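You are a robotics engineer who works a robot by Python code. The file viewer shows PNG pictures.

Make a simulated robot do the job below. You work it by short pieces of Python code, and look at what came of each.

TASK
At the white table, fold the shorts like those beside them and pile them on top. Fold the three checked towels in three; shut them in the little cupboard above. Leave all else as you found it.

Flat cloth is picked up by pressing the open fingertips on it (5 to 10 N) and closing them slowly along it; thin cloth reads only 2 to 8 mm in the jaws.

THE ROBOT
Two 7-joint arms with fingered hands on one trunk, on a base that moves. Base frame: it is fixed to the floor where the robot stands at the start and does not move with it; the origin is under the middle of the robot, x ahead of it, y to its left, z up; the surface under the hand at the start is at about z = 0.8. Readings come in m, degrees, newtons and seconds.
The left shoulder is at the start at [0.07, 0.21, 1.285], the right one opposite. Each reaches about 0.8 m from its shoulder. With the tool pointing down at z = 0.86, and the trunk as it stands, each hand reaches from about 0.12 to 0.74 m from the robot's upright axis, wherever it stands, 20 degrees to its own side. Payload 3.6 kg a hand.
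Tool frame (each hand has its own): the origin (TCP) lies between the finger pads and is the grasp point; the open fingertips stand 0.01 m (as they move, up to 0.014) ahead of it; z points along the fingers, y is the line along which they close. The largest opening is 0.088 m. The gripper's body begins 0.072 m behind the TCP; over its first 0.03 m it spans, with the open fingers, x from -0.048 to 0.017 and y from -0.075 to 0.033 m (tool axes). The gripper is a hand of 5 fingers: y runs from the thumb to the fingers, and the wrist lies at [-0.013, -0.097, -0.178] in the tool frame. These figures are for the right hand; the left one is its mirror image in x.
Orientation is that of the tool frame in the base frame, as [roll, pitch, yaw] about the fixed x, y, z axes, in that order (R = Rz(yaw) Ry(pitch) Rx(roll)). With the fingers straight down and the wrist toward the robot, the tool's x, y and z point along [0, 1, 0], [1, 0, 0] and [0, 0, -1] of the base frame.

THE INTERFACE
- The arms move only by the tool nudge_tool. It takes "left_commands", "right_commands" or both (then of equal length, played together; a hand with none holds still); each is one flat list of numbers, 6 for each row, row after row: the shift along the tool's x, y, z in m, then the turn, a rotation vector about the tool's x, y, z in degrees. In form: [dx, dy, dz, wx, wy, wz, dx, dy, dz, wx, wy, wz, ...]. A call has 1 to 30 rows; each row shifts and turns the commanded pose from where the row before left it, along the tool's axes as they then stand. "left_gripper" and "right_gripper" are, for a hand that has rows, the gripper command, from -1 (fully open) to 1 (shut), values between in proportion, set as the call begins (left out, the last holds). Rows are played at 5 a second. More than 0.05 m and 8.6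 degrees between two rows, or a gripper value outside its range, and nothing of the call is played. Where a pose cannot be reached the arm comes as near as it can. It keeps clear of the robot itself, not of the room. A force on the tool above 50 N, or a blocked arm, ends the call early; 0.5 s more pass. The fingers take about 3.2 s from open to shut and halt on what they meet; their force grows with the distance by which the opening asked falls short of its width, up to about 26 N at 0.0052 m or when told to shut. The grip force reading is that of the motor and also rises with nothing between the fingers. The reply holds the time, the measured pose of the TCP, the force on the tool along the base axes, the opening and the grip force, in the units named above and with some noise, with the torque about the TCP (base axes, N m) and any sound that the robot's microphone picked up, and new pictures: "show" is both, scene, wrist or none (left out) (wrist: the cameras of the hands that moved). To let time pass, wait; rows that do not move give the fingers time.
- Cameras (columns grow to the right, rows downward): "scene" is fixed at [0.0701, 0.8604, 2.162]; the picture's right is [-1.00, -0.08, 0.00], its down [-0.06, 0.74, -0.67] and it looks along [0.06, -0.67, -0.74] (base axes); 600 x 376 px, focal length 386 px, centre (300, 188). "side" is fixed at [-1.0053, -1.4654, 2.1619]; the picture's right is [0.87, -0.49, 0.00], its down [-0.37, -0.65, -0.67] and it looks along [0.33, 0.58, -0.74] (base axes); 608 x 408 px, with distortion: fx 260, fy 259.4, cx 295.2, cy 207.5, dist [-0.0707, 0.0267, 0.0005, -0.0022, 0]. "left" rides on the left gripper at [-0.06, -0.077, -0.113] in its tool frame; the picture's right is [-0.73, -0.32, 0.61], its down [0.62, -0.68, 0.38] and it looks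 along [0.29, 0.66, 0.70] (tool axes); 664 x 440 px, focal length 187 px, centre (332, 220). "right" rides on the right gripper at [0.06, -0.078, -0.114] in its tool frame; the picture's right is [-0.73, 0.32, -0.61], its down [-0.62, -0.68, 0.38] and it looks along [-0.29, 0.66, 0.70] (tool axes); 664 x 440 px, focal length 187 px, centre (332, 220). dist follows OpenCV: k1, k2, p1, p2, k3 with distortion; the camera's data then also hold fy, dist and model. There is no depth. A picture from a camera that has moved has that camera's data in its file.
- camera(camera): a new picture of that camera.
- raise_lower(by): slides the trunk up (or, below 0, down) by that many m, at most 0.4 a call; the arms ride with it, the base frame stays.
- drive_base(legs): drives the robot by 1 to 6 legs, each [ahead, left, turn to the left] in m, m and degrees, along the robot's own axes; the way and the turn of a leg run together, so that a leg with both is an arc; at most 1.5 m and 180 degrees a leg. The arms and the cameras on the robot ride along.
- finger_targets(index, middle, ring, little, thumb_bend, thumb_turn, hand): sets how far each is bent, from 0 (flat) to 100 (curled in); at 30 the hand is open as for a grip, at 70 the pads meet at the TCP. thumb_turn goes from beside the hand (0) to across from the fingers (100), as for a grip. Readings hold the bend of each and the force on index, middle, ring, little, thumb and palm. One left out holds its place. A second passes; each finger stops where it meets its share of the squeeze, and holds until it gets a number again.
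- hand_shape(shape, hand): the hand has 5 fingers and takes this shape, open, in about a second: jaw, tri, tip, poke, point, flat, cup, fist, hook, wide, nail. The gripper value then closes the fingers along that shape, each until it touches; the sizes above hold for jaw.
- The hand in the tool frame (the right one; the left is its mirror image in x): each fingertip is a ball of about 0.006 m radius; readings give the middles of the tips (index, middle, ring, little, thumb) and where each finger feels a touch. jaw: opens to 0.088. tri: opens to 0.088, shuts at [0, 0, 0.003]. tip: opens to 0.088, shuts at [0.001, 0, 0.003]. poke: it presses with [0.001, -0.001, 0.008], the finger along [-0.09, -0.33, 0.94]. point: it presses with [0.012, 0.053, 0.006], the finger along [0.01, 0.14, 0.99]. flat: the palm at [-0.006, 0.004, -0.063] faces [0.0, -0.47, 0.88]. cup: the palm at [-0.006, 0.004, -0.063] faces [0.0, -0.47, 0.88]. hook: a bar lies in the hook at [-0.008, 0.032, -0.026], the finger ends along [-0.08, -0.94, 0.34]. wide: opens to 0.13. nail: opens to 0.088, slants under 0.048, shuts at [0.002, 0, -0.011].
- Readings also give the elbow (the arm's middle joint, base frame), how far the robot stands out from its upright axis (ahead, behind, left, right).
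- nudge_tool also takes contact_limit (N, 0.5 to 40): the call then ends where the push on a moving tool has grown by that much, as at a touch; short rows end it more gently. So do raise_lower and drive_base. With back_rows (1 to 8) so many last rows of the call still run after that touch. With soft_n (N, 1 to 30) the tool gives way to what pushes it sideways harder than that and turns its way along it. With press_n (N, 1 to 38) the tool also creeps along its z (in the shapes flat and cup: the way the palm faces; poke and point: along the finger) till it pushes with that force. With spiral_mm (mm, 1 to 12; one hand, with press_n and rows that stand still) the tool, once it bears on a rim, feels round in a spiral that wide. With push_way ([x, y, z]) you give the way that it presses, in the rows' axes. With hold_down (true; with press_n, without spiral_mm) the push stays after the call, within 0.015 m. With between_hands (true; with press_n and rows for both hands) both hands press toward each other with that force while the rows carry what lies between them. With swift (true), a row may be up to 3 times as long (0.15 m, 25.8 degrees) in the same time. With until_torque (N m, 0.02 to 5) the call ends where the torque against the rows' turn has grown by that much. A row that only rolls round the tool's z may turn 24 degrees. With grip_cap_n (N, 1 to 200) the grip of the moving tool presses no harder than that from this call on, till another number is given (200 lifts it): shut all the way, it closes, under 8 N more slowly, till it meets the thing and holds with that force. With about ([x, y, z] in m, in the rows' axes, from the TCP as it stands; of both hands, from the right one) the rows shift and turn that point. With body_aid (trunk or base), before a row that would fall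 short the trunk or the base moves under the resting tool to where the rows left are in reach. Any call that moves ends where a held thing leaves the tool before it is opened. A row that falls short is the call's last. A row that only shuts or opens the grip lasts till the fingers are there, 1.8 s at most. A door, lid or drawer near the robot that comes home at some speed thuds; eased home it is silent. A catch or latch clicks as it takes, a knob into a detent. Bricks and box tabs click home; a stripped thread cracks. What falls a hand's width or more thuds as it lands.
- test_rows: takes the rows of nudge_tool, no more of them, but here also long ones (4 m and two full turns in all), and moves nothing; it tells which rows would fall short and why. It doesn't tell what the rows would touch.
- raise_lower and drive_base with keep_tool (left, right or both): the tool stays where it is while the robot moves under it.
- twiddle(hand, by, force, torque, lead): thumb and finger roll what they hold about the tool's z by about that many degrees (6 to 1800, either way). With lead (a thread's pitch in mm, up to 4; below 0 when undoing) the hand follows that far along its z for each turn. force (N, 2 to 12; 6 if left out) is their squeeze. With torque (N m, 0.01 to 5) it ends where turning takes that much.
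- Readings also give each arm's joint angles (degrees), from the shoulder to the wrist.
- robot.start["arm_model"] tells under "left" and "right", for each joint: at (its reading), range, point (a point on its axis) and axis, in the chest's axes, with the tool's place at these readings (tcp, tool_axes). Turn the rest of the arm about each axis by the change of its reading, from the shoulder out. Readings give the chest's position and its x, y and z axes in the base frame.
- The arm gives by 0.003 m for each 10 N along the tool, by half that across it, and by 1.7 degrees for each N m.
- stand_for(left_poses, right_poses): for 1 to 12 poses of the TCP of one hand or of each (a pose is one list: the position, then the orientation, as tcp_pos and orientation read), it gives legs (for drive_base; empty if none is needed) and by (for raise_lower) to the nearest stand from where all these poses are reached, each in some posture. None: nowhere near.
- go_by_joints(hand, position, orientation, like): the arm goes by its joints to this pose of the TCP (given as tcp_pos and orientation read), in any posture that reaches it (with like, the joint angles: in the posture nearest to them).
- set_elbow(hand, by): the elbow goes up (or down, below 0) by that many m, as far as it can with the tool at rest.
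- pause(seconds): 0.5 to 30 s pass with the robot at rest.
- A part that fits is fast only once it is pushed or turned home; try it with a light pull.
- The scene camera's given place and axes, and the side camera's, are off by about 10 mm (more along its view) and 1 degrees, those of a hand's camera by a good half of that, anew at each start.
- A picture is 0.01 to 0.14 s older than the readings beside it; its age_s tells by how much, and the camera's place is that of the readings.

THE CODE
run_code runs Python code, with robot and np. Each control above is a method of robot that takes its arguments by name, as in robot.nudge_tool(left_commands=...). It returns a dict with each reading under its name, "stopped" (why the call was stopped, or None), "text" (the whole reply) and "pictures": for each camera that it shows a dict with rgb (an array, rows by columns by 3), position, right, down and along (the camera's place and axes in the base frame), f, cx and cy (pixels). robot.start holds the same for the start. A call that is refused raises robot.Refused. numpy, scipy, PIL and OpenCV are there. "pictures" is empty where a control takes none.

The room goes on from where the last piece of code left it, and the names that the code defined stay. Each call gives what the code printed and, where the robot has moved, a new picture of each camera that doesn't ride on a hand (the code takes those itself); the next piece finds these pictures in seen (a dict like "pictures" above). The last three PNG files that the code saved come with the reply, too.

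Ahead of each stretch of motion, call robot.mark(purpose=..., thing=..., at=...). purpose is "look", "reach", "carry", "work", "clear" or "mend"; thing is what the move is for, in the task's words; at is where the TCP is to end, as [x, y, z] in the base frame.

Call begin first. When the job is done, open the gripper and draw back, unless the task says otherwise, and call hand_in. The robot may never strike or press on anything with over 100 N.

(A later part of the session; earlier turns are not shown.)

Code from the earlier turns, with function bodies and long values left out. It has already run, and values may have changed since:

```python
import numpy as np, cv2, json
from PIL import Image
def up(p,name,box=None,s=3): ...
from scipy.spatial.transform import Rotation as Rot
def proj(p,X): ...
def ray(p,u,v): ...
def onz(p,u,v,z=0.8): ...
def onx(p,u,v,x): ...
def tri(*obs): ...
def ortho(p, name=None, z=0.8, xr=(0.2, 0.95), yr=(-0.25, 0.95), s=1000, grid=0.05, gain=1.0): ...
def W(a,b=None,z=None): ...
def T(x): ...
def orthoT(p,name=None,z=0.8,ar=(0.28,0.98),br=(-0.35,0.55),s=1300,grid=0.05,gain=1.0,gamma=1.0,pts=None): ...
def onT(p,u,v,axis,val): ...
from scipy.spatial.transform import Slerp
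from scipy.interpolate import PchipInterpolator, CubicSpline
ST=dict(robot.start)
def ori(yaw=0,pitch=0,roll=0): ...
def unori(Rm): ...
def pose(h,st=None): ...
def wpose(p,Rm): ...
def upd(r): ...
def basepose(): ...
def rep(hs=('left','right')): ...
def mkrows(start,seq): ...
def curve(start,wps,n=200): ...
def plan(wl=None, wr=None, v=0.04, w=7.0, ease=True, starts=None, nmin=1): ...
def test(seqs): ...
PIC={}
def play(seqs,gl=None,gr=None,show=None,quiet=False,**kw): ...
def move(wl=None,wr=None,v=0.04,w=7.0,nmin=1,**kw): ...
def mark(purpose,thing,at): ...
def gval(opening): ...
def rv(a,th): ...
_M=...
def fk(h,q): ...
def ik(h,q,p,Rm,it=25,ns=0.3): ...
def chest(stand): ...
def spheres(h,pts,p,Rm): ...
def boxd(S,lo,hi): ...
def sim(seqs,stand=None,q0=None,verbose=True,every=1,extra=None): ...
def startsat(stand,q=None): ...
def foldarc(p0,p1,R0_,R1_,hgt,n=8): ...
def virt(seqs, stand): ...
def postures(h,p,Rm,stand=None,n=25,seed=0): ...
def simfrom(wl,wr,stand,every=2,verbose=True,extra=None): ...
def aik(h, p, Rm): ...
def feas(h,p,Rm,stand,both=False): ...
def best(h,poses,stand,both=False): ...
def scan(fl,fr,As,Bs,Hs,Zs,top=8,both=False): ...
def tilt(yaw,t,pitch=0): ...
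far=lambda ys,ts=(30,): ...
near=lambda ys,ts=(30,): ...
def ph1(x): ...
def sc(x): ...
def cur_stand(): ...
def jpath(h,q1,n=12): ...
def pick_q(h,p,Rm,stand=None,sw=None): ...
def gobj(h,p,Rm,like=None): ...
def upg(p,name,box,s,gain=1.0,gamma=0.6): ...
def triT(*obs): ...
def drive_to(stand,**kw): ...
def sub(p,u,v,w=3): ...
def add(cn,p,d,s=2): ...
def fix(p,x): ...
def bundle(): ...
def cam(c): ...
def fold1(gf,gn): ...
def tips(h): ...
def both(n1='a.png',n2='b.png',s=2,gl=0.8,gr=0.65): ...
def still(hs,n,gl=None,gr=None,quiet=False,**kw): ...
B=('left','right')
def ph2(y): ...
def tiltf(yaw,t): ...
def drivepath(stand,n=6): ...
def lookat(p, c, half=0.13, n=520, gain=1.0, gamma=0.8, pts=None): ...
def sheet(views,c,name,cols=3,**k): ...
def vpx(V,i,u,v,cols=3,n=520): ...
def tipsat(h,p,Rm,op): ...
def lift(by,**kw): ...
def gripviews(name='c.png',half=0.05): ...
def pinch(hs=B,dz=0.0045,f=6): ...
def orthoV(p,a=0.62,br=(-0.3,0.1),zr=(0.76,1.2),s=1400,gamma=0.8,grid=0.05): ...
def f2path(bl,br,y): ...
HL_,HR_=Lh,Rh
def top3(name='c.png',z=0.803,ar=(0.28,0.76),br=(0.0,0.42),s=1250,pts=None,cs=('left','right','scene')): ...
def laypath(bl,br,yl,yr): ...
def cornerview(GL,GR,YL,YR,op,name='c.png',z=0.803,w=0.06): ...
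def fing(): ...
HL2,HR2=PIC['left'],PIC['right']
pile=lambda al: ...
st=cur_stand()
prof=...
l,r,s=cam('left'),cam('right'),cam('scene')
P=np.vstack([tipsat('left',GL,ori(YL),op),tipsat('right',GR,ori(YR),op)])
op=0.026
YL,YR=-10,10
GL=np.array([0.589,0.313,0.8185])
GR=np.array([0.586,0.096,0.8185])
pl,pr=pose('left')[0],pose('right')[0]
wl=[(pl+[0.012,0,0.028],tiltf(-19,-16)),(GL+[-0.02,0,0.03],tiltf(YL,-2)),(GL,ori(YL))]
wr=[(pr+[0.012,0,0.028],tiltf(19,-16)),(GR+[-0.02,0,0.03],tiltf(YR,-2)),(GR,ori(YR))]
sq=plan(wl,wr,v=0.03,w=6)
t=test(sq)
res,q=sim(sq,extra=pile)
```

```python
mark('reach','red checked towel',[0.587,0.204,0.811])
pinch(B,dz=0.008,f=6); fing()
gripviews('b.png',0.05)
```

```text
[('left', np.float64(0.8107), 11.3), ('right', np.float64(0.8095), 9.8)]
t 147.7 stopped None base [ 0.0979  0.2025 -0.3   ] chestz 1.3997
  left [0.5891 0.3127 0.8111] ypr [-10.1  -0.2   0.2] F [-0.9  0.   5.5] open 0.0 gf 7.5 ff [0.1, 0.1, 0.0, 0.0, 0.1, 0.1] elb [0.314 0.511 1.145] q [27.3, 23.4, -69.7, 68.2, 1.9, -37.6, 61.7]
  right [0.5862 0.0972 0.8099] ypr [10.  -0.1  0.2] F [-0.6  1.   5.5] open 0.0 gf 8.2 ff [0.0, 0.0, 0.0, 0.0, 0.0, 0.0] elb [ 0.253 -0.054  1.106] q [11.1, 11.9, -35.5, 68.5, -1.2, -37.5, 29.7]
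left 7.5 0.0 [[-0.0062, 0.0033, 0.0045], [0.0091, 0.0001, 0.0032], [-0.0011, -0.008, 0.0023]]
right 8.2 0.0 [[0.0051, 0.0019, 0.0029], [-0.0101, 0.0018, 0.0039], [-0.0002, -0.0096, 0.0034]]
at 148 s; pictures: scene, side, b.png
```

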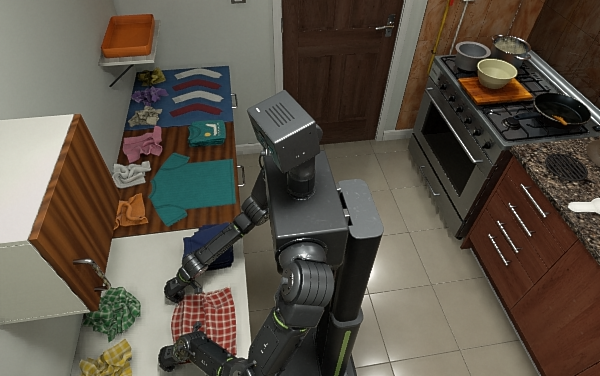

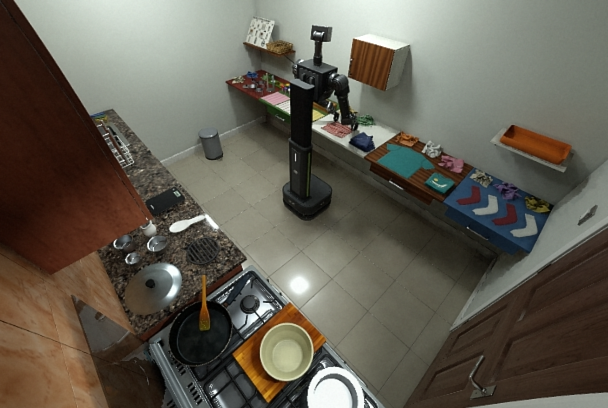

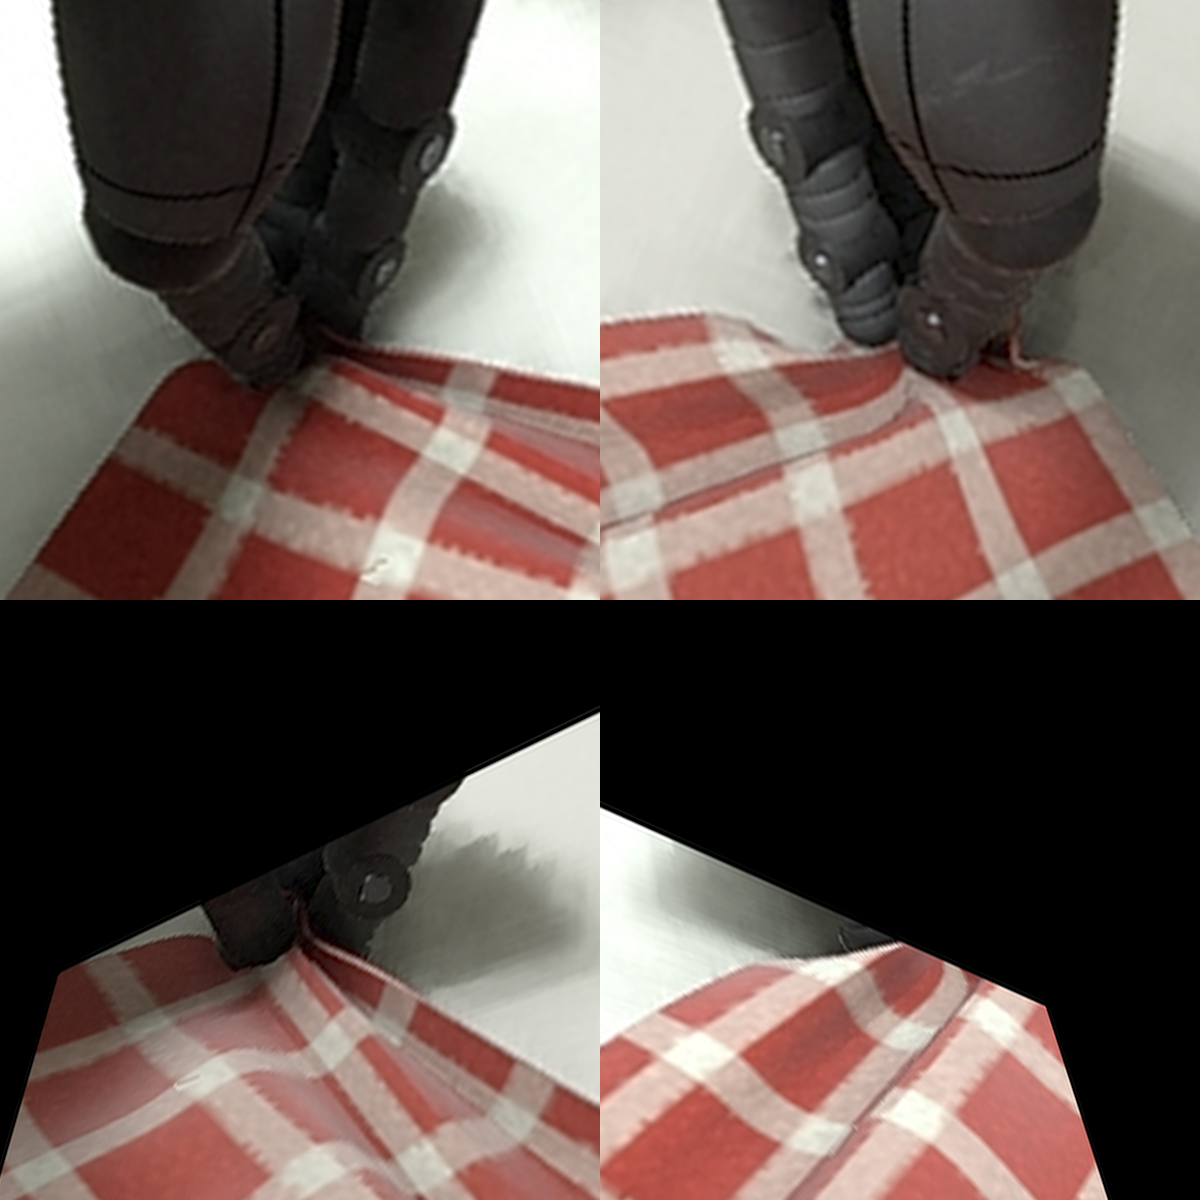

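```python
prof=[(0.56,0.862,8),(0.495,0.892,18),(0.435,0.872,30),(0.398,0.830,38)]
wl=[([a,0.314,z],tiltf(YL,t)) for a,z,t in prof]; wr=[([a,0.095,z],tiltf(YR,t)) for a,z,t in prof]
print(best('left',wl,cur_stand()),best('right',wr,cur_stand()))
sq=plan(wl,wr,v=0.028,w=6); print(len(sq['left'])); t=test(sq); print(t[:100]); res,q=sim(sq,extra=pile)
if t.startswith('every') and res[:,2:].min()>0.003:
    mark('work','red checked towel',[0.398,0.204,0.83])
    play(sq); fing(); top3(ar=(0.28,0.66),br=(0.0,0.40)); gripviews('b.png',0.07)
```

```text
38.90128198308828 39.26197884913155
11
every row is in reach
left fingertips at the last pose, as now bent (base frame): [[0.316, 0.396, 0.
 err 0.000 margin 26 arms 0.085 cup 0.245 body 0.061 table 0.049 extra 0.058 | qL [-13.  27. -60.  80. -98. -55. 121.] qR [-14.  25. -59.  80. -99. -53. 120.]
t 151.2 stopped None base [ 0.0979  0.2025 -0.3   ] chestz 1.4005
  left [0.3978 0.3141 0.828 ] ypr [-12.4  37.3   7.5] F [-1.7  0.3  0.6] open 0.0 gf 8.0 ff [0.0, 0.0, 0.0, 0.1, 0.1, 0.0] elb [0.147 0.537 1.119] q [-6.8, 28.7, -71.1, 79.7, -90.2, -61.3, 120.8]
  right [0.3973 0.0944 0.8266] ypr [12.5 37.3 -8.1] F [1.4 1.6 1. ] open 0.0 gf 8.3 ff [0.0, 0.0, 0.0, 0.0, 0.1, 0.0] elb [ 0.063 -0.07   1.12 ] q [-25.7, 15.0, -35.7, 79.1, -123.2, -39.7, 129.1]
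left 8.0 0.0 [[-0.0061, 0.0052, 0.0035], [0.0091, 0.0001, 0.0032], [-0.0013, -0.0056, 0.0022]]
right 8.3 0.0 [[0.0065, 0.0019, 0.0029], [-0.0085, -0.0023, 0.0038], [-0.0013, -0.0052, 0.0022]]
at 151 s; pictures: scene, side, c.png, b.png
```

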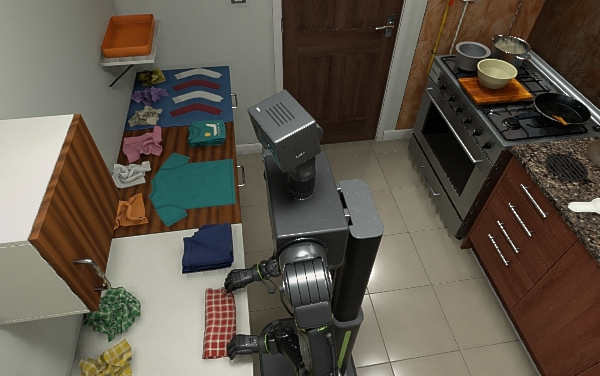

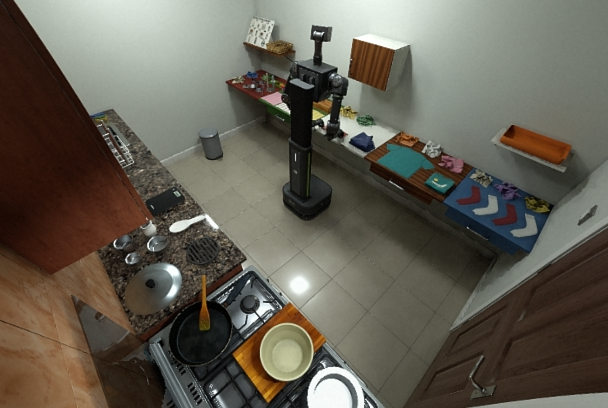

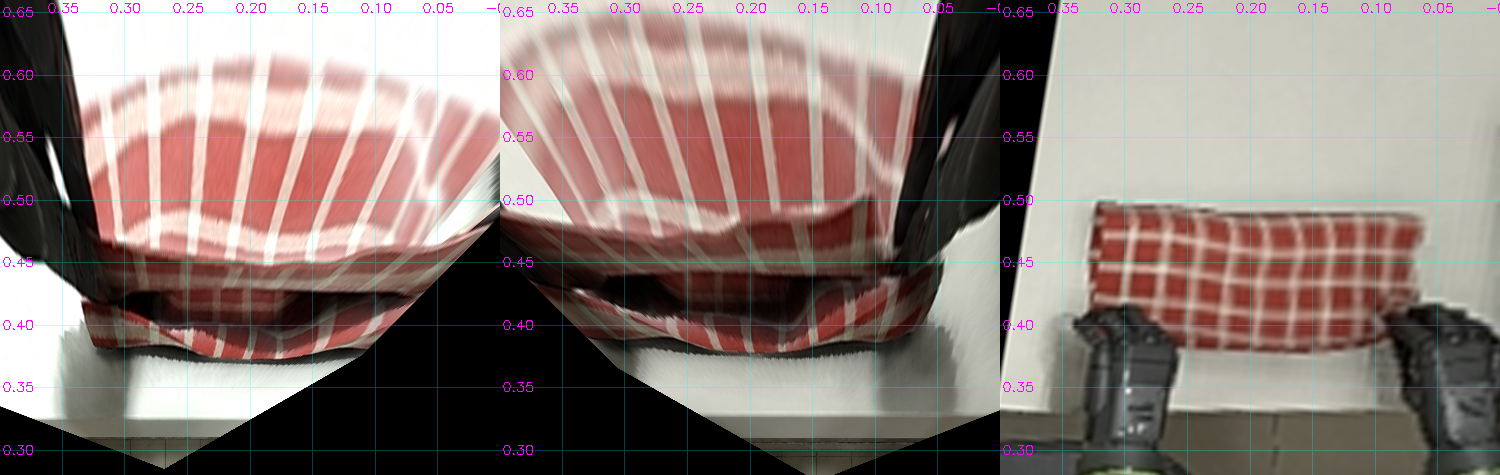

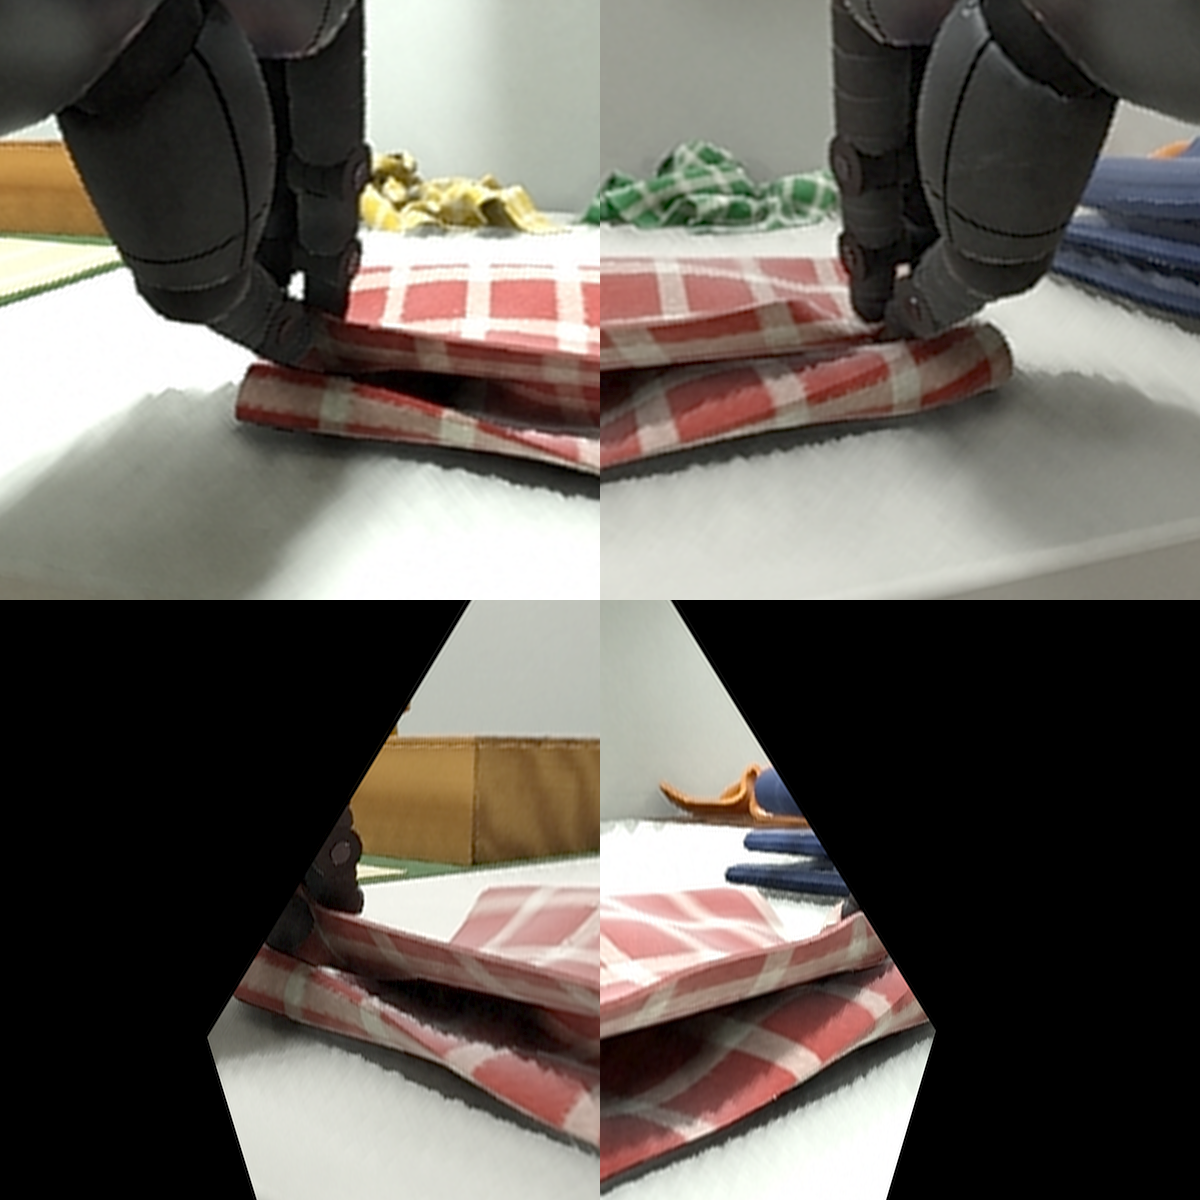

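```python
views=[HL_,HR_,HL2,HR2,cam('scene'),cam('right')]
V=[lookat(x,[0.655,0.27,1.32],0.13,520) for x in views]
Image.fromarray(np.vstack([np.hstack([v['rgb'] for v in V[:3]]),np.hstack([v['rgb'] for v in V[3:]])])).save('c.png')
for x in views: print(T(x['position']).round(3))
```

```text
[0.479 0.288 1.151]
[0.454 0.092 1.149]
[0.502 0.267 1.146]
[0.492 0.11  1.146]
[0.263 0.82  2.166]
[0.254 0.142 0.863]
at 151 s; pictures: c.png
```

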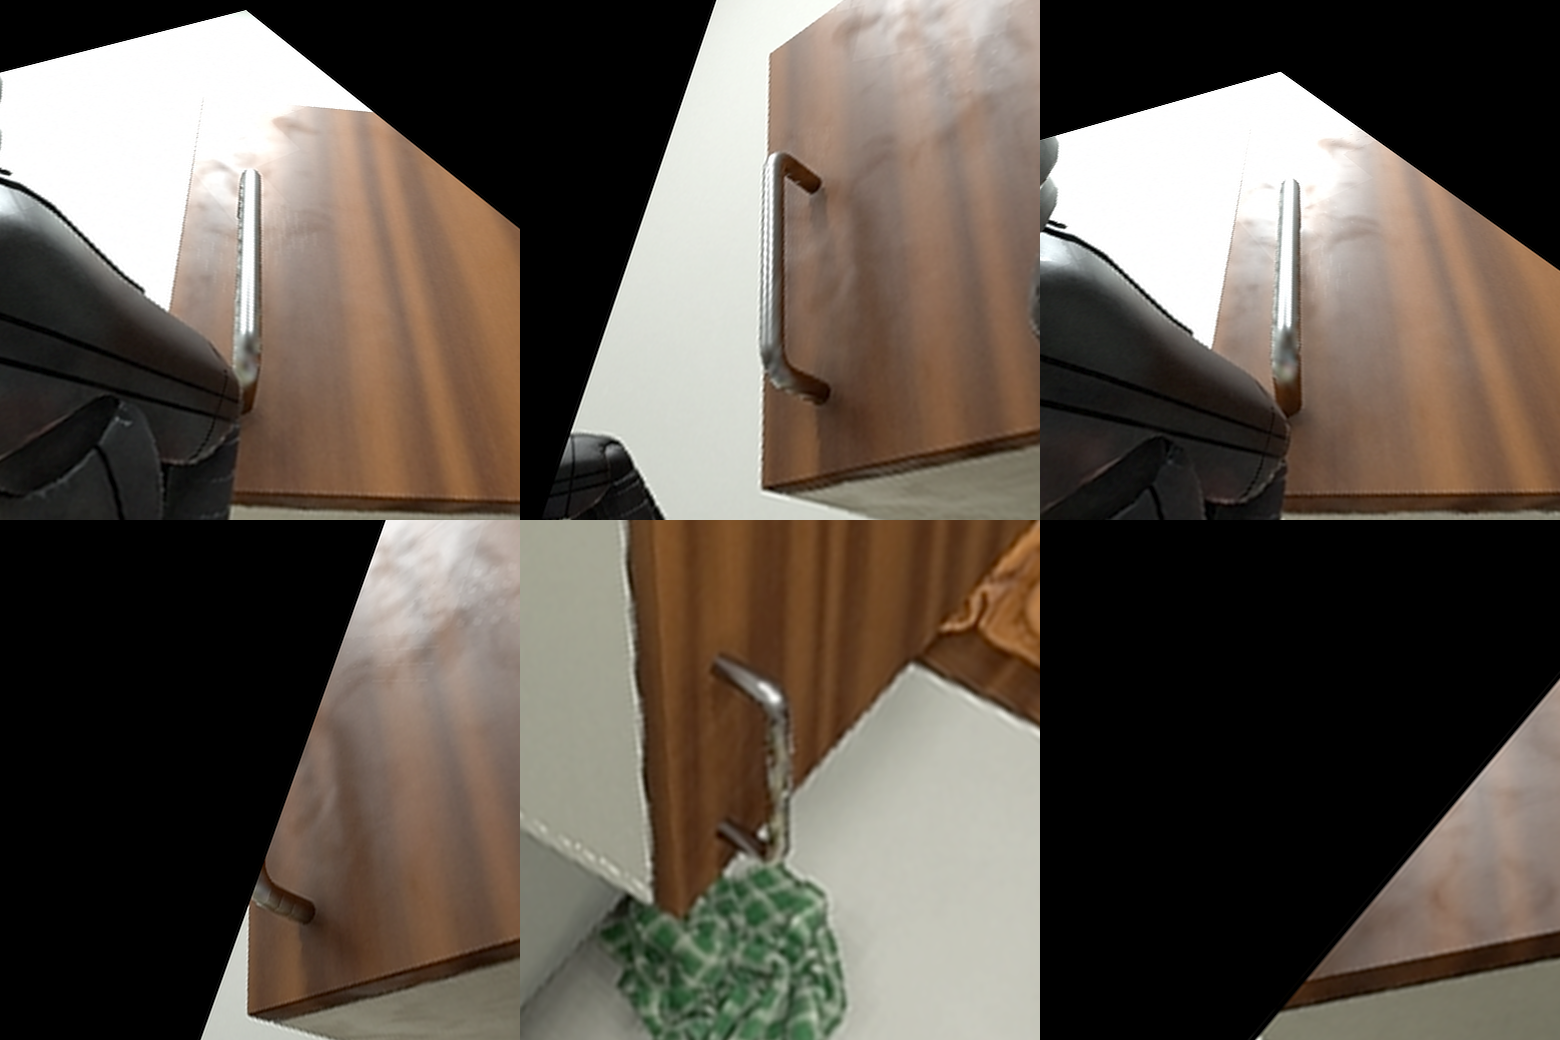

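```python
P_=lambda i,u,v: vpx(V,i,u,v)
print('low foot',triT(P_(1,820,394),P_(2,1288,406),P_(3,304,911),P_(4,723,829)))
print('top foot',triT(P_(1,814,184),P_(4,720,663)))
print('door corner',triT(P_(1,764,486),P_(3,249,1013),P_(4,684,918)))
# bar axis: planes
def plane(i,p1,p2):
    q,u,v=P_(i,*p1); _,u2,v2=P_(i,*p2); d1=T(ray(q,u,v)); d2=T(ray(q,u2,v2)); n=np.cross(d1,d2); n/=np.linalg.norm(n); return n,n@T(q['position'])
Ls=[plane(0,(250,200),(248,330)),plane(1,(773,190),(771,340)),plane(2,(1289,200),(1287,330)),plane(4,(777,720),(777,830))]
for z in (1.30,1.36):
    A=np.array([n[:2] for n,d in Ls]); y=np.array([d-n[2]*z for n,d in Ls]); x=np.linalg.lstsq(A,y,rcond=None)[0]; print(z,x.round(4),(A@x-y).round(4), np.linalg.lstsq(A[:3],y[:3],rcond=None)[0].round(4))
print(onT(*P_(1,775,158),1,0.273),onT(*P_(1,775,370),1,0.273), 'diam',22/V[1]['f']*np.linalg.norm(T(V[1]['position'])-[0.65,0.27,1.32]))
```

```text
low foot (array([0.689 , 0.2749, 1.2606]), [[-1.3, 0.3], [2.7, -2.7], [-1.3, 3.6], [-1.0, -1.8]])
top foot (array([0.688 , 0.2728, 1.3898]), [[-0.7, 0.9], [0.7, -1.3]])
door corner (array([0.6885, 0.3109, 1.2221]), [[-1.2, 1.3], [-1.2, 0.6], [0.0, -2.6]])
1.3 [0.6538 0.2752] [-0.0003  0.0006 -0.0005  0.0005] [0.655  0.2756]
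1.36 [0.6539 0.2754] [-0.0003  0.001  -0.0009  0.0008] [0.6558 0.276 ]
[0.6542 0.273  1.3886] [0.655  0.273  1.2621] diam 0.010891711462884032
at 151 s; pictures: none, as the robot has not moved
```

```python
HB=np.array([0.6545,0.275]); HG=np.array([0.697,-0.085])
def rot2(t): t=np.radians(t); return np.array([[np.cos(t),-np.sin(t)],[np.sin(t),np.cos(t)]])
def hori(psi,dip=0):
    s,c=np.sin(np.radians(psi)),np.cos(np.radians(psi))
    Rm=np.array([[0,0,1.],[s,-c,0],[c,s,0]]).T
    return Rm@Rot.from_euler('y',-dip,degrees=True).as_matrix()
print(hori(0,10).round(2))
def doorpose(th,psi,dip=0,z=1.325,deep=0.007):
    Rm=hori(psi,dip); bar=HG+rot2(th)@(HB-HG)
    return (np.r_[bar,z]+Rm[:,2]*deep,Rm)
ths=[0,15,30,45,60,75,90,105]
fr={}
for p0,p1 in((10,45),(20,60),(25,75),(15,90),(25,45),(0,60)):
    for dip in(-15,0,15):
        fr[(p0,p1,dip)]=[doorpose(t,p0+(p1-p0)*min(1,t/80),dip) for t in ths]
import time; t0=time.time()
o=scan(None,fr,[-0.14,-0.10,-0.06,-0.02],[0.15,0.22,0.29],[-15,0,15],[1.40,1.3],top=15); print(time.time()-t0)
```

```text
[[ 0.17  0.    0.98]
 [ 0.   -1.    0.  ]
 [ 0.98  0.   -0.17]]
(np.float64(12.9), (-0.14, 0.29, 0.0, 1.4), 99, None, 13, (25, 75, -15))
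(np.float64(12.1), (-0.14, 0.29, 0.0, 1.3), 99, None, 12, (25, 75, 0))
(np.float64(7.7), (-0.1, 0.29, 0.0, 1.4), 99, None, 8, (25, 75, -15))
(np.float64(7.3), (-0.06, 0.29, -15.0, 1.4), 99, None, 7, (25, 75, 15))
(np.float64(7.2), (-0.14, 0.29, 15.0, 1.4), 99, None, 7, (25, 75, -15))
(np.float64(6.8), (-0.06, 0.29, -15.0, 1.3), 99, None, 7, (25, 75, -15))
(np.float64(6.3), (-0.1, 0.22, 0.0, 1.4), 99, None, 6, (25, 75, -15))
(np.float64(5.3), (-0.14, 0.22, 15.0, 1.4), 99, None, 5, (15, 90, 0))
(np.float64(4.7), (-0.1, 0.29, 0.0, 1.3), 99, None, 5, (25, 75, -15))
(np.float64(4.0), (-0.14, 0.29, 15.0, 1.3), 99, None, 4, (25, 75, 15))
(np.float64(4.0), (-0.1, 0.22, 0.0, 1.3), 99, None, 4, (15, 90, 0))
(np.float64(3.7), (-0.02, 0.29, -15.0, 1.4), 99, None, 4, (25, 75, -15))
(np.float64(3.6), (-0.06, 0.29, 0.0, 1.4), 99, None, 4, (25, 75, -15))
(np.float64(3.2), (-0.14, 0.22, 15.0, 1.3), 99, None, 3, (15, 90, 0))
(np.float64(2.8), (-0.1, 0.29, 15.0, 1.4), 99, None, 3, (25, 75, -15))
5.381100416183472
at 151 s; pictures: none, as the robot has not moved
```

```python
def dtable(st,dip,psis=range(-20,111,10),ths=(0,15,30,45,60,75,90,105),pr=True):
    M=np.array([[feas('right',*doorpose(t,p,dip),st)[0].max() for p in psis] for t in ths])
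    if pr:
        print(st,dip); print('    ',list(psis))
        for t,row in zip(ths,M): print('%4d'%t,np.clip(row,-9,99).round().astype(int).tolist())
    return M
for st in([-0.12,0.29,0,1.40],[-0.08,0.33,-12,1.40],[-0.10,0.33,-5,1.35]):
    dtable(st,0)
print(_M['right'][5])
```

```text
[-0.12, 0.29, 0, 1.4] 0
     [-20, -10, 0, 10, 20, 30, 40, 50, 60, 70, 80, 90, 100, 110]
   0 [-9, -9, -9, 10, 16, 20, 24, 29, 37, 39, 24, -9, -9, -9]
  15 [-9, -2, 4, 11, 18, 24, 32, 38, 45, 52, 59, 48, 37, 21]
  30 [-6, 1, 7, 11, 18, 23, 26, 27, 29, 34, 40, 48, 40, 30]
  45 [-3, -5, 2, 10, 12, 10, 9, 11, 14, 20, 26, 34, 39, 27]
  60 [-3, 3, 6, 2, -1, -1, 1, 4, 10, 16, 23, 31, 28, 20]
  75 [6, 2, -1, -3, -3, 0, 4, 9, 16, 24, 32, 25, 17, 7]
  90 [8, 5, 3, 4, 7, 11, 17, 25, 32, 33, 22, 12, 3, -8]
 105 [20, 18, 18, 20, 25, 31, 38, 45, 33, 20, 10, -4, -9, -9]
[-0.08, 0.33, -12, 1.4] 0
     [-20, -10, 0, 10, 20, 30, 40, 50, 60, 70, 80, 90, 100, 110]
   0 [-9, -9, -9, 6, 13, 19, 23, 28, 32, 31, 20, -9, -9, -9]
  15 [-9, -3, 3, 9, 17, 24, 31, 35, 41, 47, 48, 40, 33, 15]
  30 [-6, 1, 5, 11, 17, 23, 26, 27, 30, 35, 42, 51, 36, 26]
  45 [-7, -3, 3, 11, 11, 10, 10, 12, 17, 23, 30, 38, 35, 22]
  60 [-5, 2, 6, 2, 0, 1, 3, 8, 14, 20, 28, 35, 24, 15]
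  75 [8, 4, 0, -1, 1, 4, 9, 15, 22, 30, 32, 22, 13, 3]
  90 [11, 8, 7, 9, 12, 17, 24, 31, 39, 29, 20, 8, -3, -9]
 105 [24, 23, 23, 26, 31, 38, 46, 40, 29, 17, 3, -9, -9, -9]
[-0.1, 0.33, -5, 1.35] 0
     [-20, -10, 0, 10, 20, 30, 40, 50, 60, 70, 80, 90, 100, 110]
   0 [-9, -9, 4, 11, 17, 22, 27, 32, 38, 42, 30, -9, -9, -9]
  15 [-8, -1, 4, 10, 16, 21, 28, 36, 47, 54, 58, 48, 34, 19]
  30 [-4, 0, 6, 9, 15, 19, 22, 23, 27, 32, 39, 47, 39, 26]
  45 [-1, 0, 2, 6, 7, 6, 6, 9, 13, 19, 26, 35, 35, 23]
  60 [-2, 3, 1, -2, -4, -3, 0, 4, 11, 18, 25, 34, 24, 16]
  75 [4, 0, -3, -4, -3, 1, 6, 12, 19, 27, 31, 21, 12, 2]
  90 [7, 5, 4, 6, 9, 15, 21, 29, 37, 29, 19, 9, -3, -9]
 105 [21, 20, 21, 24, 29, 36, 44, 41, 28, 17, 3, -9, -9, -9]
[[ -66.  170.]
 [ -23.  147.]
 [-147.  147.]
 [   2.  144.]
 [-164.  164.]
 [ -81.   81.]
 [-172.  172.]]
at 151 s; pictures: none, as the robot has not moved
```

```python
mark('clear','red checked towel',[0.362,0.204,0.89])
still(B,1,gl=gval(0.03),gr=gval(0.03),quiet=True)
pl,pr=pose('left')[0],pose('right')[0]
wl=[(pl+[-0.024,0,0.012],tiltf(YL,37)),(pl+[-0.036,0,0.065],tiltf(YL,28))]
wr=[(pr+[-0.024,0,0.012],tiltf(YR,37)),(pr+[-0.036,0,0.065],tiltf(YR,28))]
sq=plan(wl,wr,v=0.025,w=6); t=test(sq); print(t[:100]); res,q=sim(sq,extra=pile)
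if t.startswith('every') and res[:,2:].min()>0.003:
    play(sq); top3(ar=(0.28,0.66),br=(0.0,0.40),z=0.812)
    V=[lookat(PIC[x],[0.435,0.2,0.81],0.16,600) for x in ('left','right','scene')]
    Image.fromarray(np.hstack([v['rgb'] for v in V])).save('b.png')
```

```text
every row is in reach
left fingertips at the last pose, as now bent (base frame): [[0.295, 0.388, 0.
 err 0.000 margin 23 arms 0.088 cup 0.404 body 0.073 table 0.053 extra 0.059 | qL [-23.  35. -55. 107. -78. -51.  96.] qR [-24.  34. -54. 107. -78. -49.  95.]
t 154.9 stopped None base [ 0.0979  0.2025 -0.3   ] chestz 1.3996
  left [0.3612 0.3144 0.8927] ypr [-11.6  27.9   5.3] F [ 0.1  0.6 -1. ] open 0.0304 gf 0.1 ff [0.1, 0.0, 0.0, 0.1, 0.0, 0.0] elb [0.119 0.587 1.15 ] q [-14.2, 39.2, -67.7, 107.3, -73.8, -59.2, 99.0]
  right [0.3611 0.0945 0.8921] ypr [11.2 27.7 -5.1] F [1.9 1.  0.4] open 0.0297 gf 0.2 ff [0.1, 0.0, 0.1, 0.0, 0.0, 0.1] elb [-0.022 -0.05   1.164] q [-44.5, 10.1, -21.7, 107.2, -101.4, -18.0, 96.2]
at 155 s; pictures: scene, side, c.png, b.png
```

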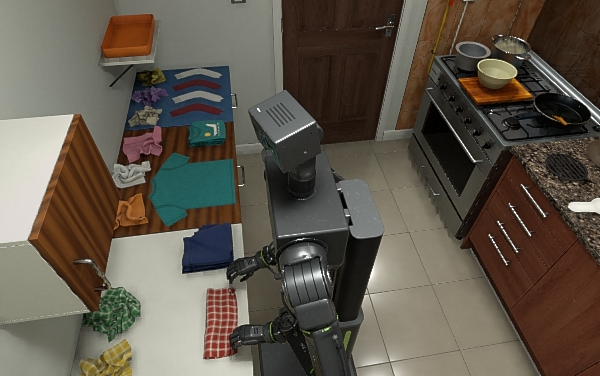

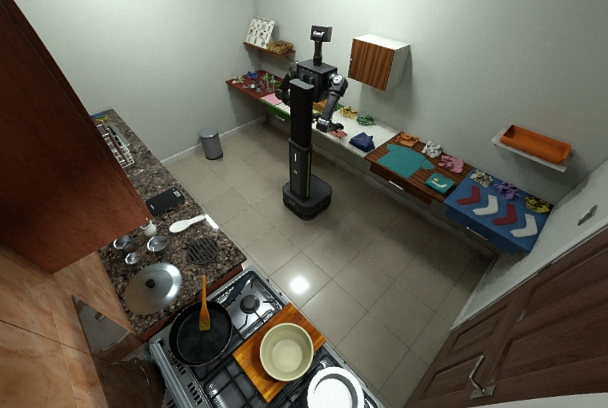

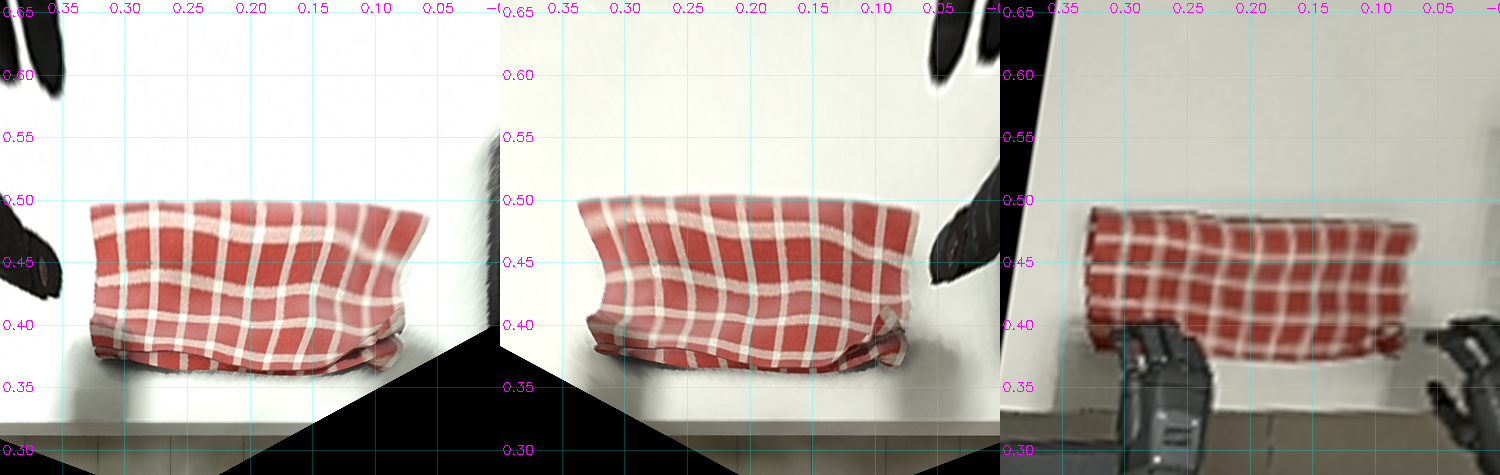

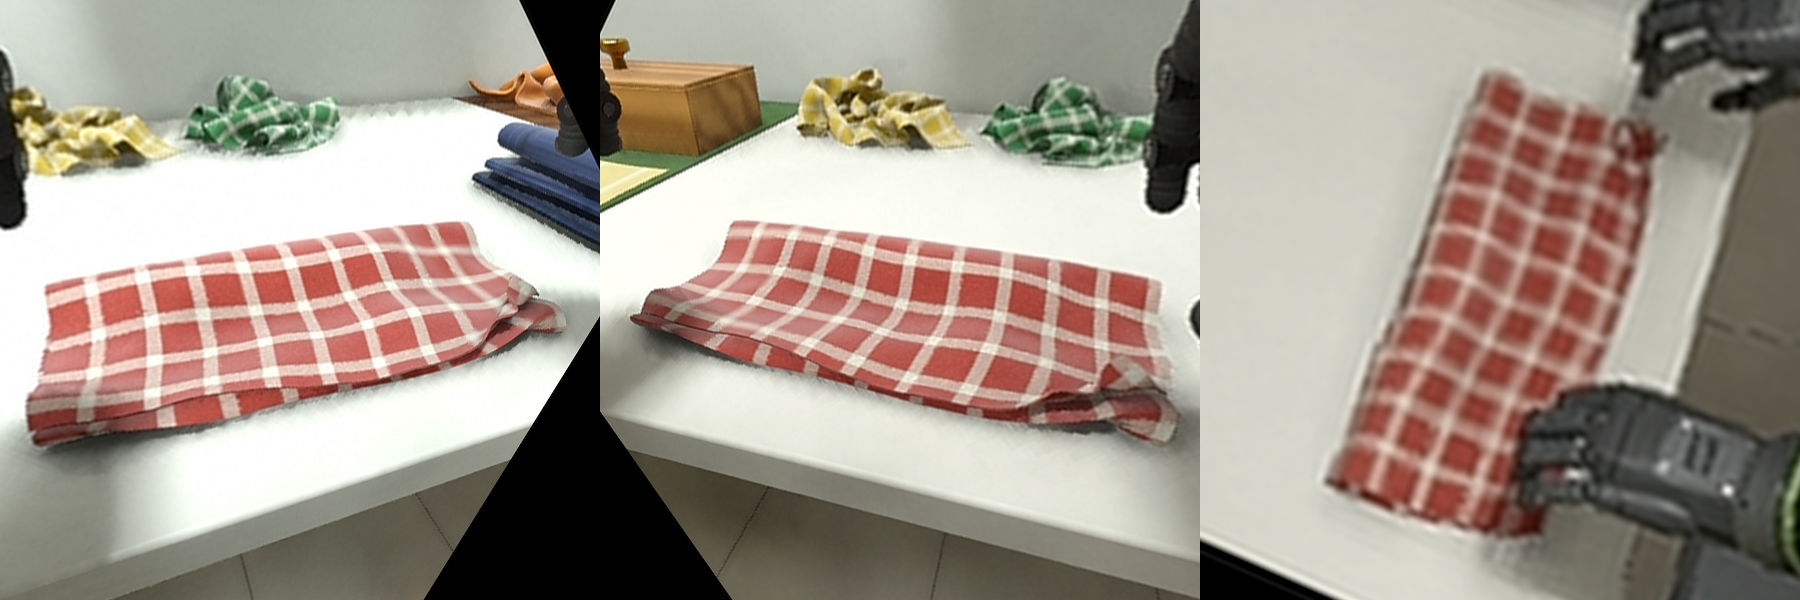

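```python
def doorclr(S,th):
    q=(S[:,:2]-HG)@rot2(th)+HG
    S2=np.c_[q,S[:,2:]]
    return min(boxd(S2,[0.688,-0.088,1.22],[0.706,0.312,1.542]),boxd(S2,[0.649,0.27,1.255],[0.69,0.281,1.395]))
PS=PchipInterpolator([0,15,30,45,60,75,90,105,120],[22,40,57,70,77,76,68,55,48])
def bodyS(st):
    c,C=chest(st); o=[]
    for x,r in(((0.07,0.21,-0.015),0.075),((0.07,-0.21,-0.015),0.075),((0.08,0,0.27),0.1),((0.05,0.08,0),0.1),((0.05,-0.08,0),0.1)): o.append(np.r_[c+C@np.array(x),r])
    return np.array(o)
fr={0:[doorpose(t,PS(t),0,deep=0.005) for t in (0,15,30,45,60,75,90,105,115)]}
o=scan(None,fr,[-0.14,-0.12,-0.10,-0.08,-0.06],[0.24,0.28,0.32],[-10,-5,0],[1.40],top=8)
st=[-0.11,0.30,-2,1.40]
pre=doorpose(0,22,0,deep=-0.06); g=doorpose(0,22,0,deep=0.005)
s0=startsat(st)
print(s0['right'][0],s0['left'][0])
sq=plan(None,[([0.33,0.15,1.10],Slerp([0,1],Rot.from_matrix([s0['right'][1],pre[1]]))(0.5).as_matrix()),pre,g],v=0.045,w=8,starts=s0); print(len(sq['right']))
res,q=sim(sq,stand=st,extra=pile)
dp=[doorpose(t,PS(t),0,deep=0.005) for t in np.arange(5,116,5)]
res,q2=sim({'right':dp},stand=st,q0=q); print(res[:,1].round())
```

```text
(np.float64(18.5), (-0.14, 0.32, 0.0, 1.4), 99, None, 19, 0)
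(np.float64(17.1), (-0.1, 0.32, 0.0, 1.4), 99, None, 17, 0)
(np.float64(16.7), (-0.12, 0.32, -5.0, 1.4), 99, None, 17, 0)
(np.float64(16.3), (-0.08, 0.32, -5.0, 1.4), 99, None, 16, 0)
(np.float64(16.1), (-0.12, 0.32, 0.0, 1.4), 99, None, 16, 0)
(np.float64(15.4), (-0.1, 0.32, -5.0, 1.4), 99, None, 15, 0)
(np.float64(14.8), (-0.14, 0.28, 0.0, 1.4), 99, None, 15, 0)
(np.float64(14.5), (-0.08, 0.32, -10.0, 1.4), 99, None, 15, 0)
[0.1472 0.1813 0.8927] [0.1551 0.4    0.8936]
18
 err 0.000 margin 9 arms 0.097 cup 0.010 body 0.031 table 0.262 extra 0.219 | qL [-14.  39. -68. 107. -74. -59.  99.] qR [ 53. -14. -27.  56. -58. -48. 154.]
 err 0.000 margin 13 arms 0.273 cup 0.038 body 0.074 table 0.262  | qL [-14.  39. -68. 107. -74. -59.  99.] qR [  9.  49.  36.  77. 106. -56.  29.]
[13. 17. 21. 26. 32. 27. 23. 21. 19. 19. 20. 22. 23. 26. 28. 25. 23. 23. 23. 25. 26. 26. 25.]
at 155 s; pictures: none, as the robot has not moved
```

```python
mark('reach','cupboard door',[0.655,0.277,1.325])
drive_to([-0.105,0.315,-2]); rep()
s0={h:pose(h) for h in B}
pre=doorpose(0,22,0,deep=-0.055); g=doorpose(0,22,0,deep=0.005)
sq=plan(None,[([0.33,0.16,1.10],Slerp([0,1],Rot.from_matrix([s0['right'][1],pre[1]]))(0.5).as_matrix()),pre],v=0.045,w=8); print(len(sq['right']))
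print(test(sq)[:300]); res,q=sim(sq,extra=pile)
full={'right':sq['right'][1::2]+[pre,g]+[doorpose(t,PS(t),0,deep=0.005) for t in np.arange(7,113,7)]}
print(len(full['right']),test(full)[:600])
```

```text
t 156.8 stopped None base [-0.1075  0.3158 -1.7   ] chestz 1.3996
  left [0.1622 0.4157 0.8923] ypr [-13.3  27.7   5.3] F [-0.3 -0.   0.3] open 0.0304 gf 0.0 ff [0.0, 0.1, 0.0, 0.0, 0.0, 0.0] elb [-0.074  0.697  1.15 ] q [-14.2, 39.2, -67.7, 107.3, -73.8, -59.2, 99.0]
  right [0.1561 0.1952 0.8907] ypr [ 9.4 27.5 -5. ] F [1.6 1.5 0.7] open 0.0297 gf 0.0 ff [0.0, 0.0, 0.0, 0.1, 0.0, 0.0] elb [-0.233  0.064  1.164] q [-44.4, 10.1, -21.6, 107.1, -101.4, -18.0, 96.2]
17
every row is in reach
right fingertips at the last pose, as now bent (base frame): [[0.535, 0.38, 1.333], [0.535, 0.379, 1.318], [0.533, 0.377, 1.305], [0.526, 0.37, 1.292], [0.509, 0.413, 1.328]]
 err 0.000 margin 14 arms 0.100 cup 0.065 body 0.031 table 0.261 extra 0.224 | qL [-14.  39. -68. 107. -74. -59.  99.] qR [ 39.  -9. -25.  83. -51. -52. 138.]
26 every row is in reach
right fingertips at the last pose, as now bent (base frame): [[0.449, -0.159, 1.332], [0.449, -0.16, 1.317], [0.448, -0.163, 1.304], [0.446, -0.173, 1.291], [0.41, -0.143, 1.327]]
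at 157 s; pictures: scene, side
```

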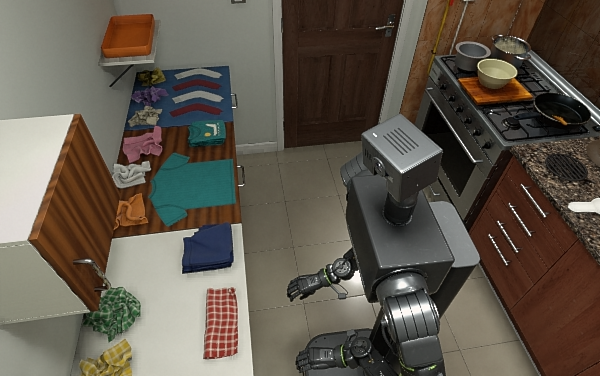

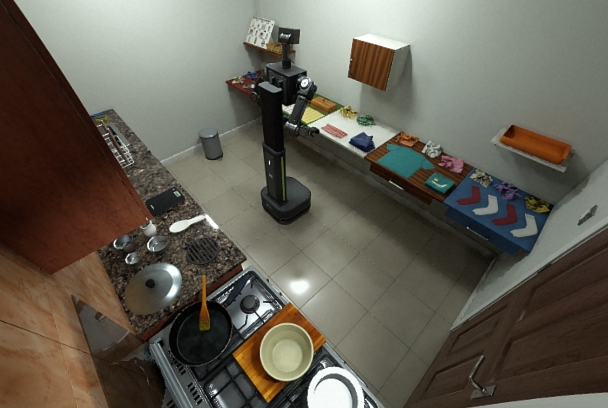

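```python
ZH=1.335
pre=doorpose(0,22,0,z=ZH,deep=-0.05)
sq=plan(None,[([0.33,0.16,1.10],Slerp([0,1],Rot.from_matrix([s0['right'][1],pre[1]]))(0.5).as_matrix()),pre],v=0.045,w=8)
play(sq,gr=gval(0.036))
r=cam('right'); s=cam('scene')
pts=[[*HB,1.262],[*HB,1.389],[*HB,1.335]]
V=[lookat(r,[0.655,0.275,1.335],0.1,700,pts=pts),lookat(s,[0.655,0.275,1.335],0.1,700,pts=pts)]
Image.fromarray(np.hstack([v['rgb'] for v in V])).save('c.png')
```

```text
t 161.4 stopped None base [-0.1078  0.3161 -1.7   ] chestz 1.3994
  right [0.605  0.2594 1.3369] ypr [-67.9   0.3  90. ] F [ 3.6  0.2 -1. ] open 0.0347 gf 0.1 ff [0.0, 0.0, 0.1, 0.0, 0.0, 0.0] elb [0.192 0.121 1.197] q [44.3, -1.7, -34.9, 84.6, -44.0, -60.5, 143.8]
at 161 s; pictures: scene, side, c.png
```

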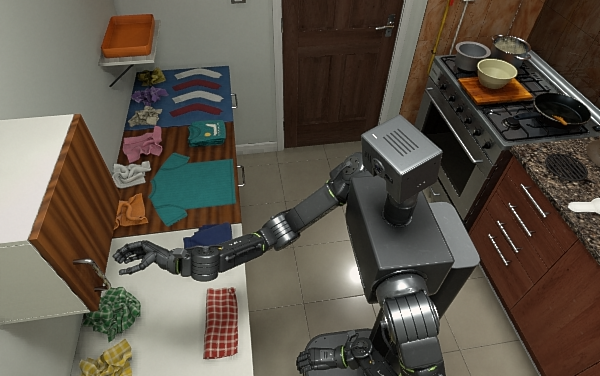

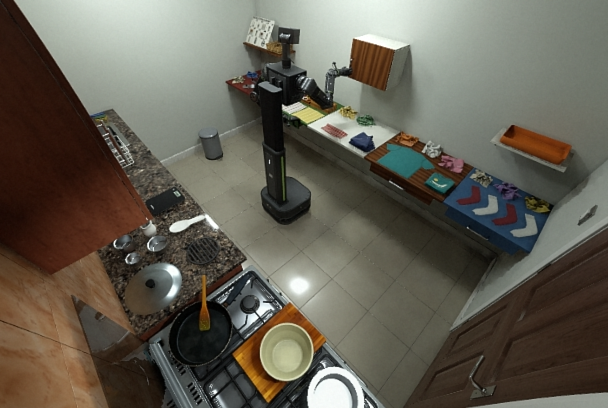

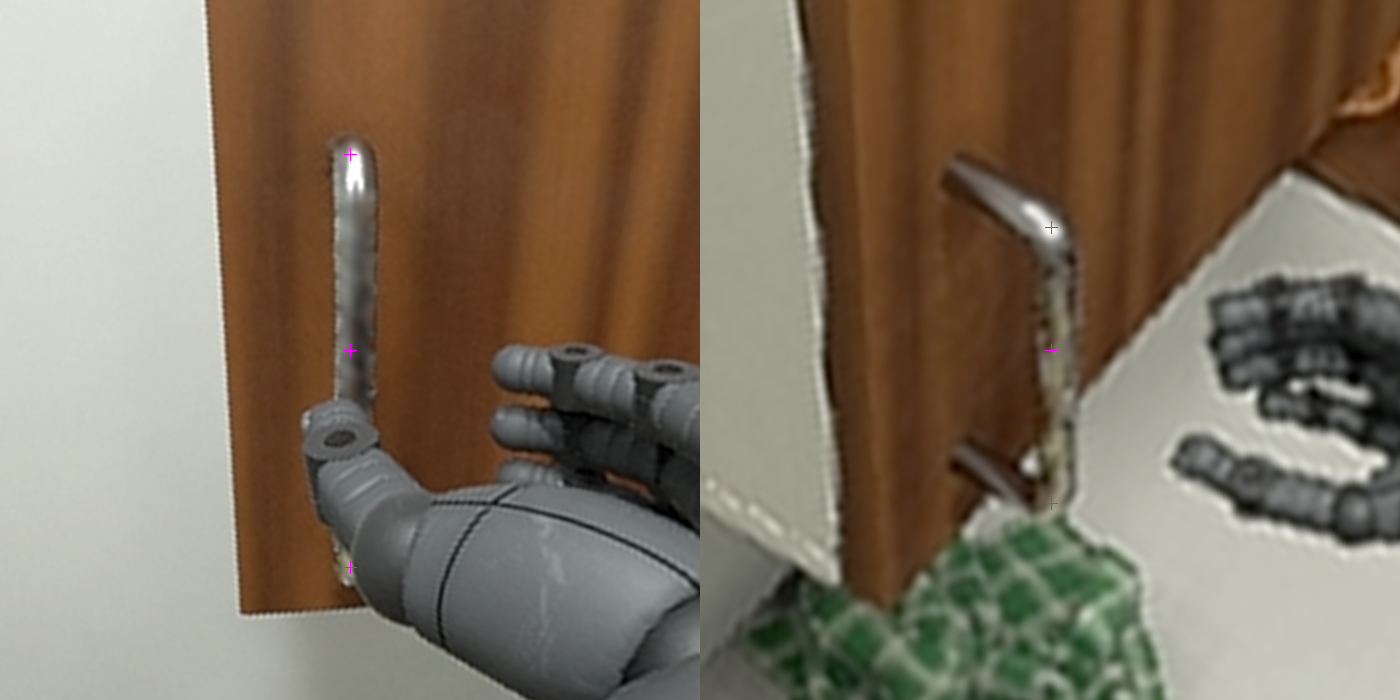

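```python
HB=np.array([0.6545,0.2742])
g=doorpose(0,22,0,z=ZH,deep=0.007)
move(None,[g],v=0.02,w=5)
still(('right',),1,gr=1,grip_cap_n=200); print(ST['right_fingertips'], ST.get('right_torque'))
r=cam('right'); s=cam('scene')
V=[lookat(r,[0.655,0.275,1.335],0.07,700,pts=pts),lookat(s,[0.655,0.275,1.335],0.07,700,pts=pts)]
Image.fromarray(np.hstack([v['rgb'] for v in V])).save('c.png')
```

```text
t 163.0 stopped None base [-0.1078  0.3161 -1.7   ] chestz 1.3996
  right [0.6606 0.2757 1.3353] ypr [-68.   -0.1  90.1] F [ 4.7 -0.7 -0.1] open 0.0347 gf 0.0 ff [0.0, 0.0, 0.0, 0.0, 0.1, 0.0] elb [0.232 0.124 1.255] q [58.1, -1.6, -45.3, 63.6, -39.9, -58.3, 159.0]
t 165.3 stopped None base [-0.1078  0.3161 -1.7   ] chestz 1.3995
  right [0.6628 0.2776 1.3345] ypr [-68.    0.2  90. ] F [ 7.8  0.7 -0.4] open 0.0 gf 26.0 ff [14.9, 3.3, 2.9, 5.1, 25.1, 0.1] elb [0.232 0.125 1.256] q [58.2, -1.7, -45.5, 63.3, -40.2, -58.1, 159.0]
[[0.005, 0.0021, 0.0029], [-0.0088, -0.0014, 0.0011], [-0.0229, 0.0012, 0.0], [-0.0358, 0.0085, -0.0098], [0.0013, -0.0061, 0.0008]] None
at 165 s; pictures: scene, side, c.png
```

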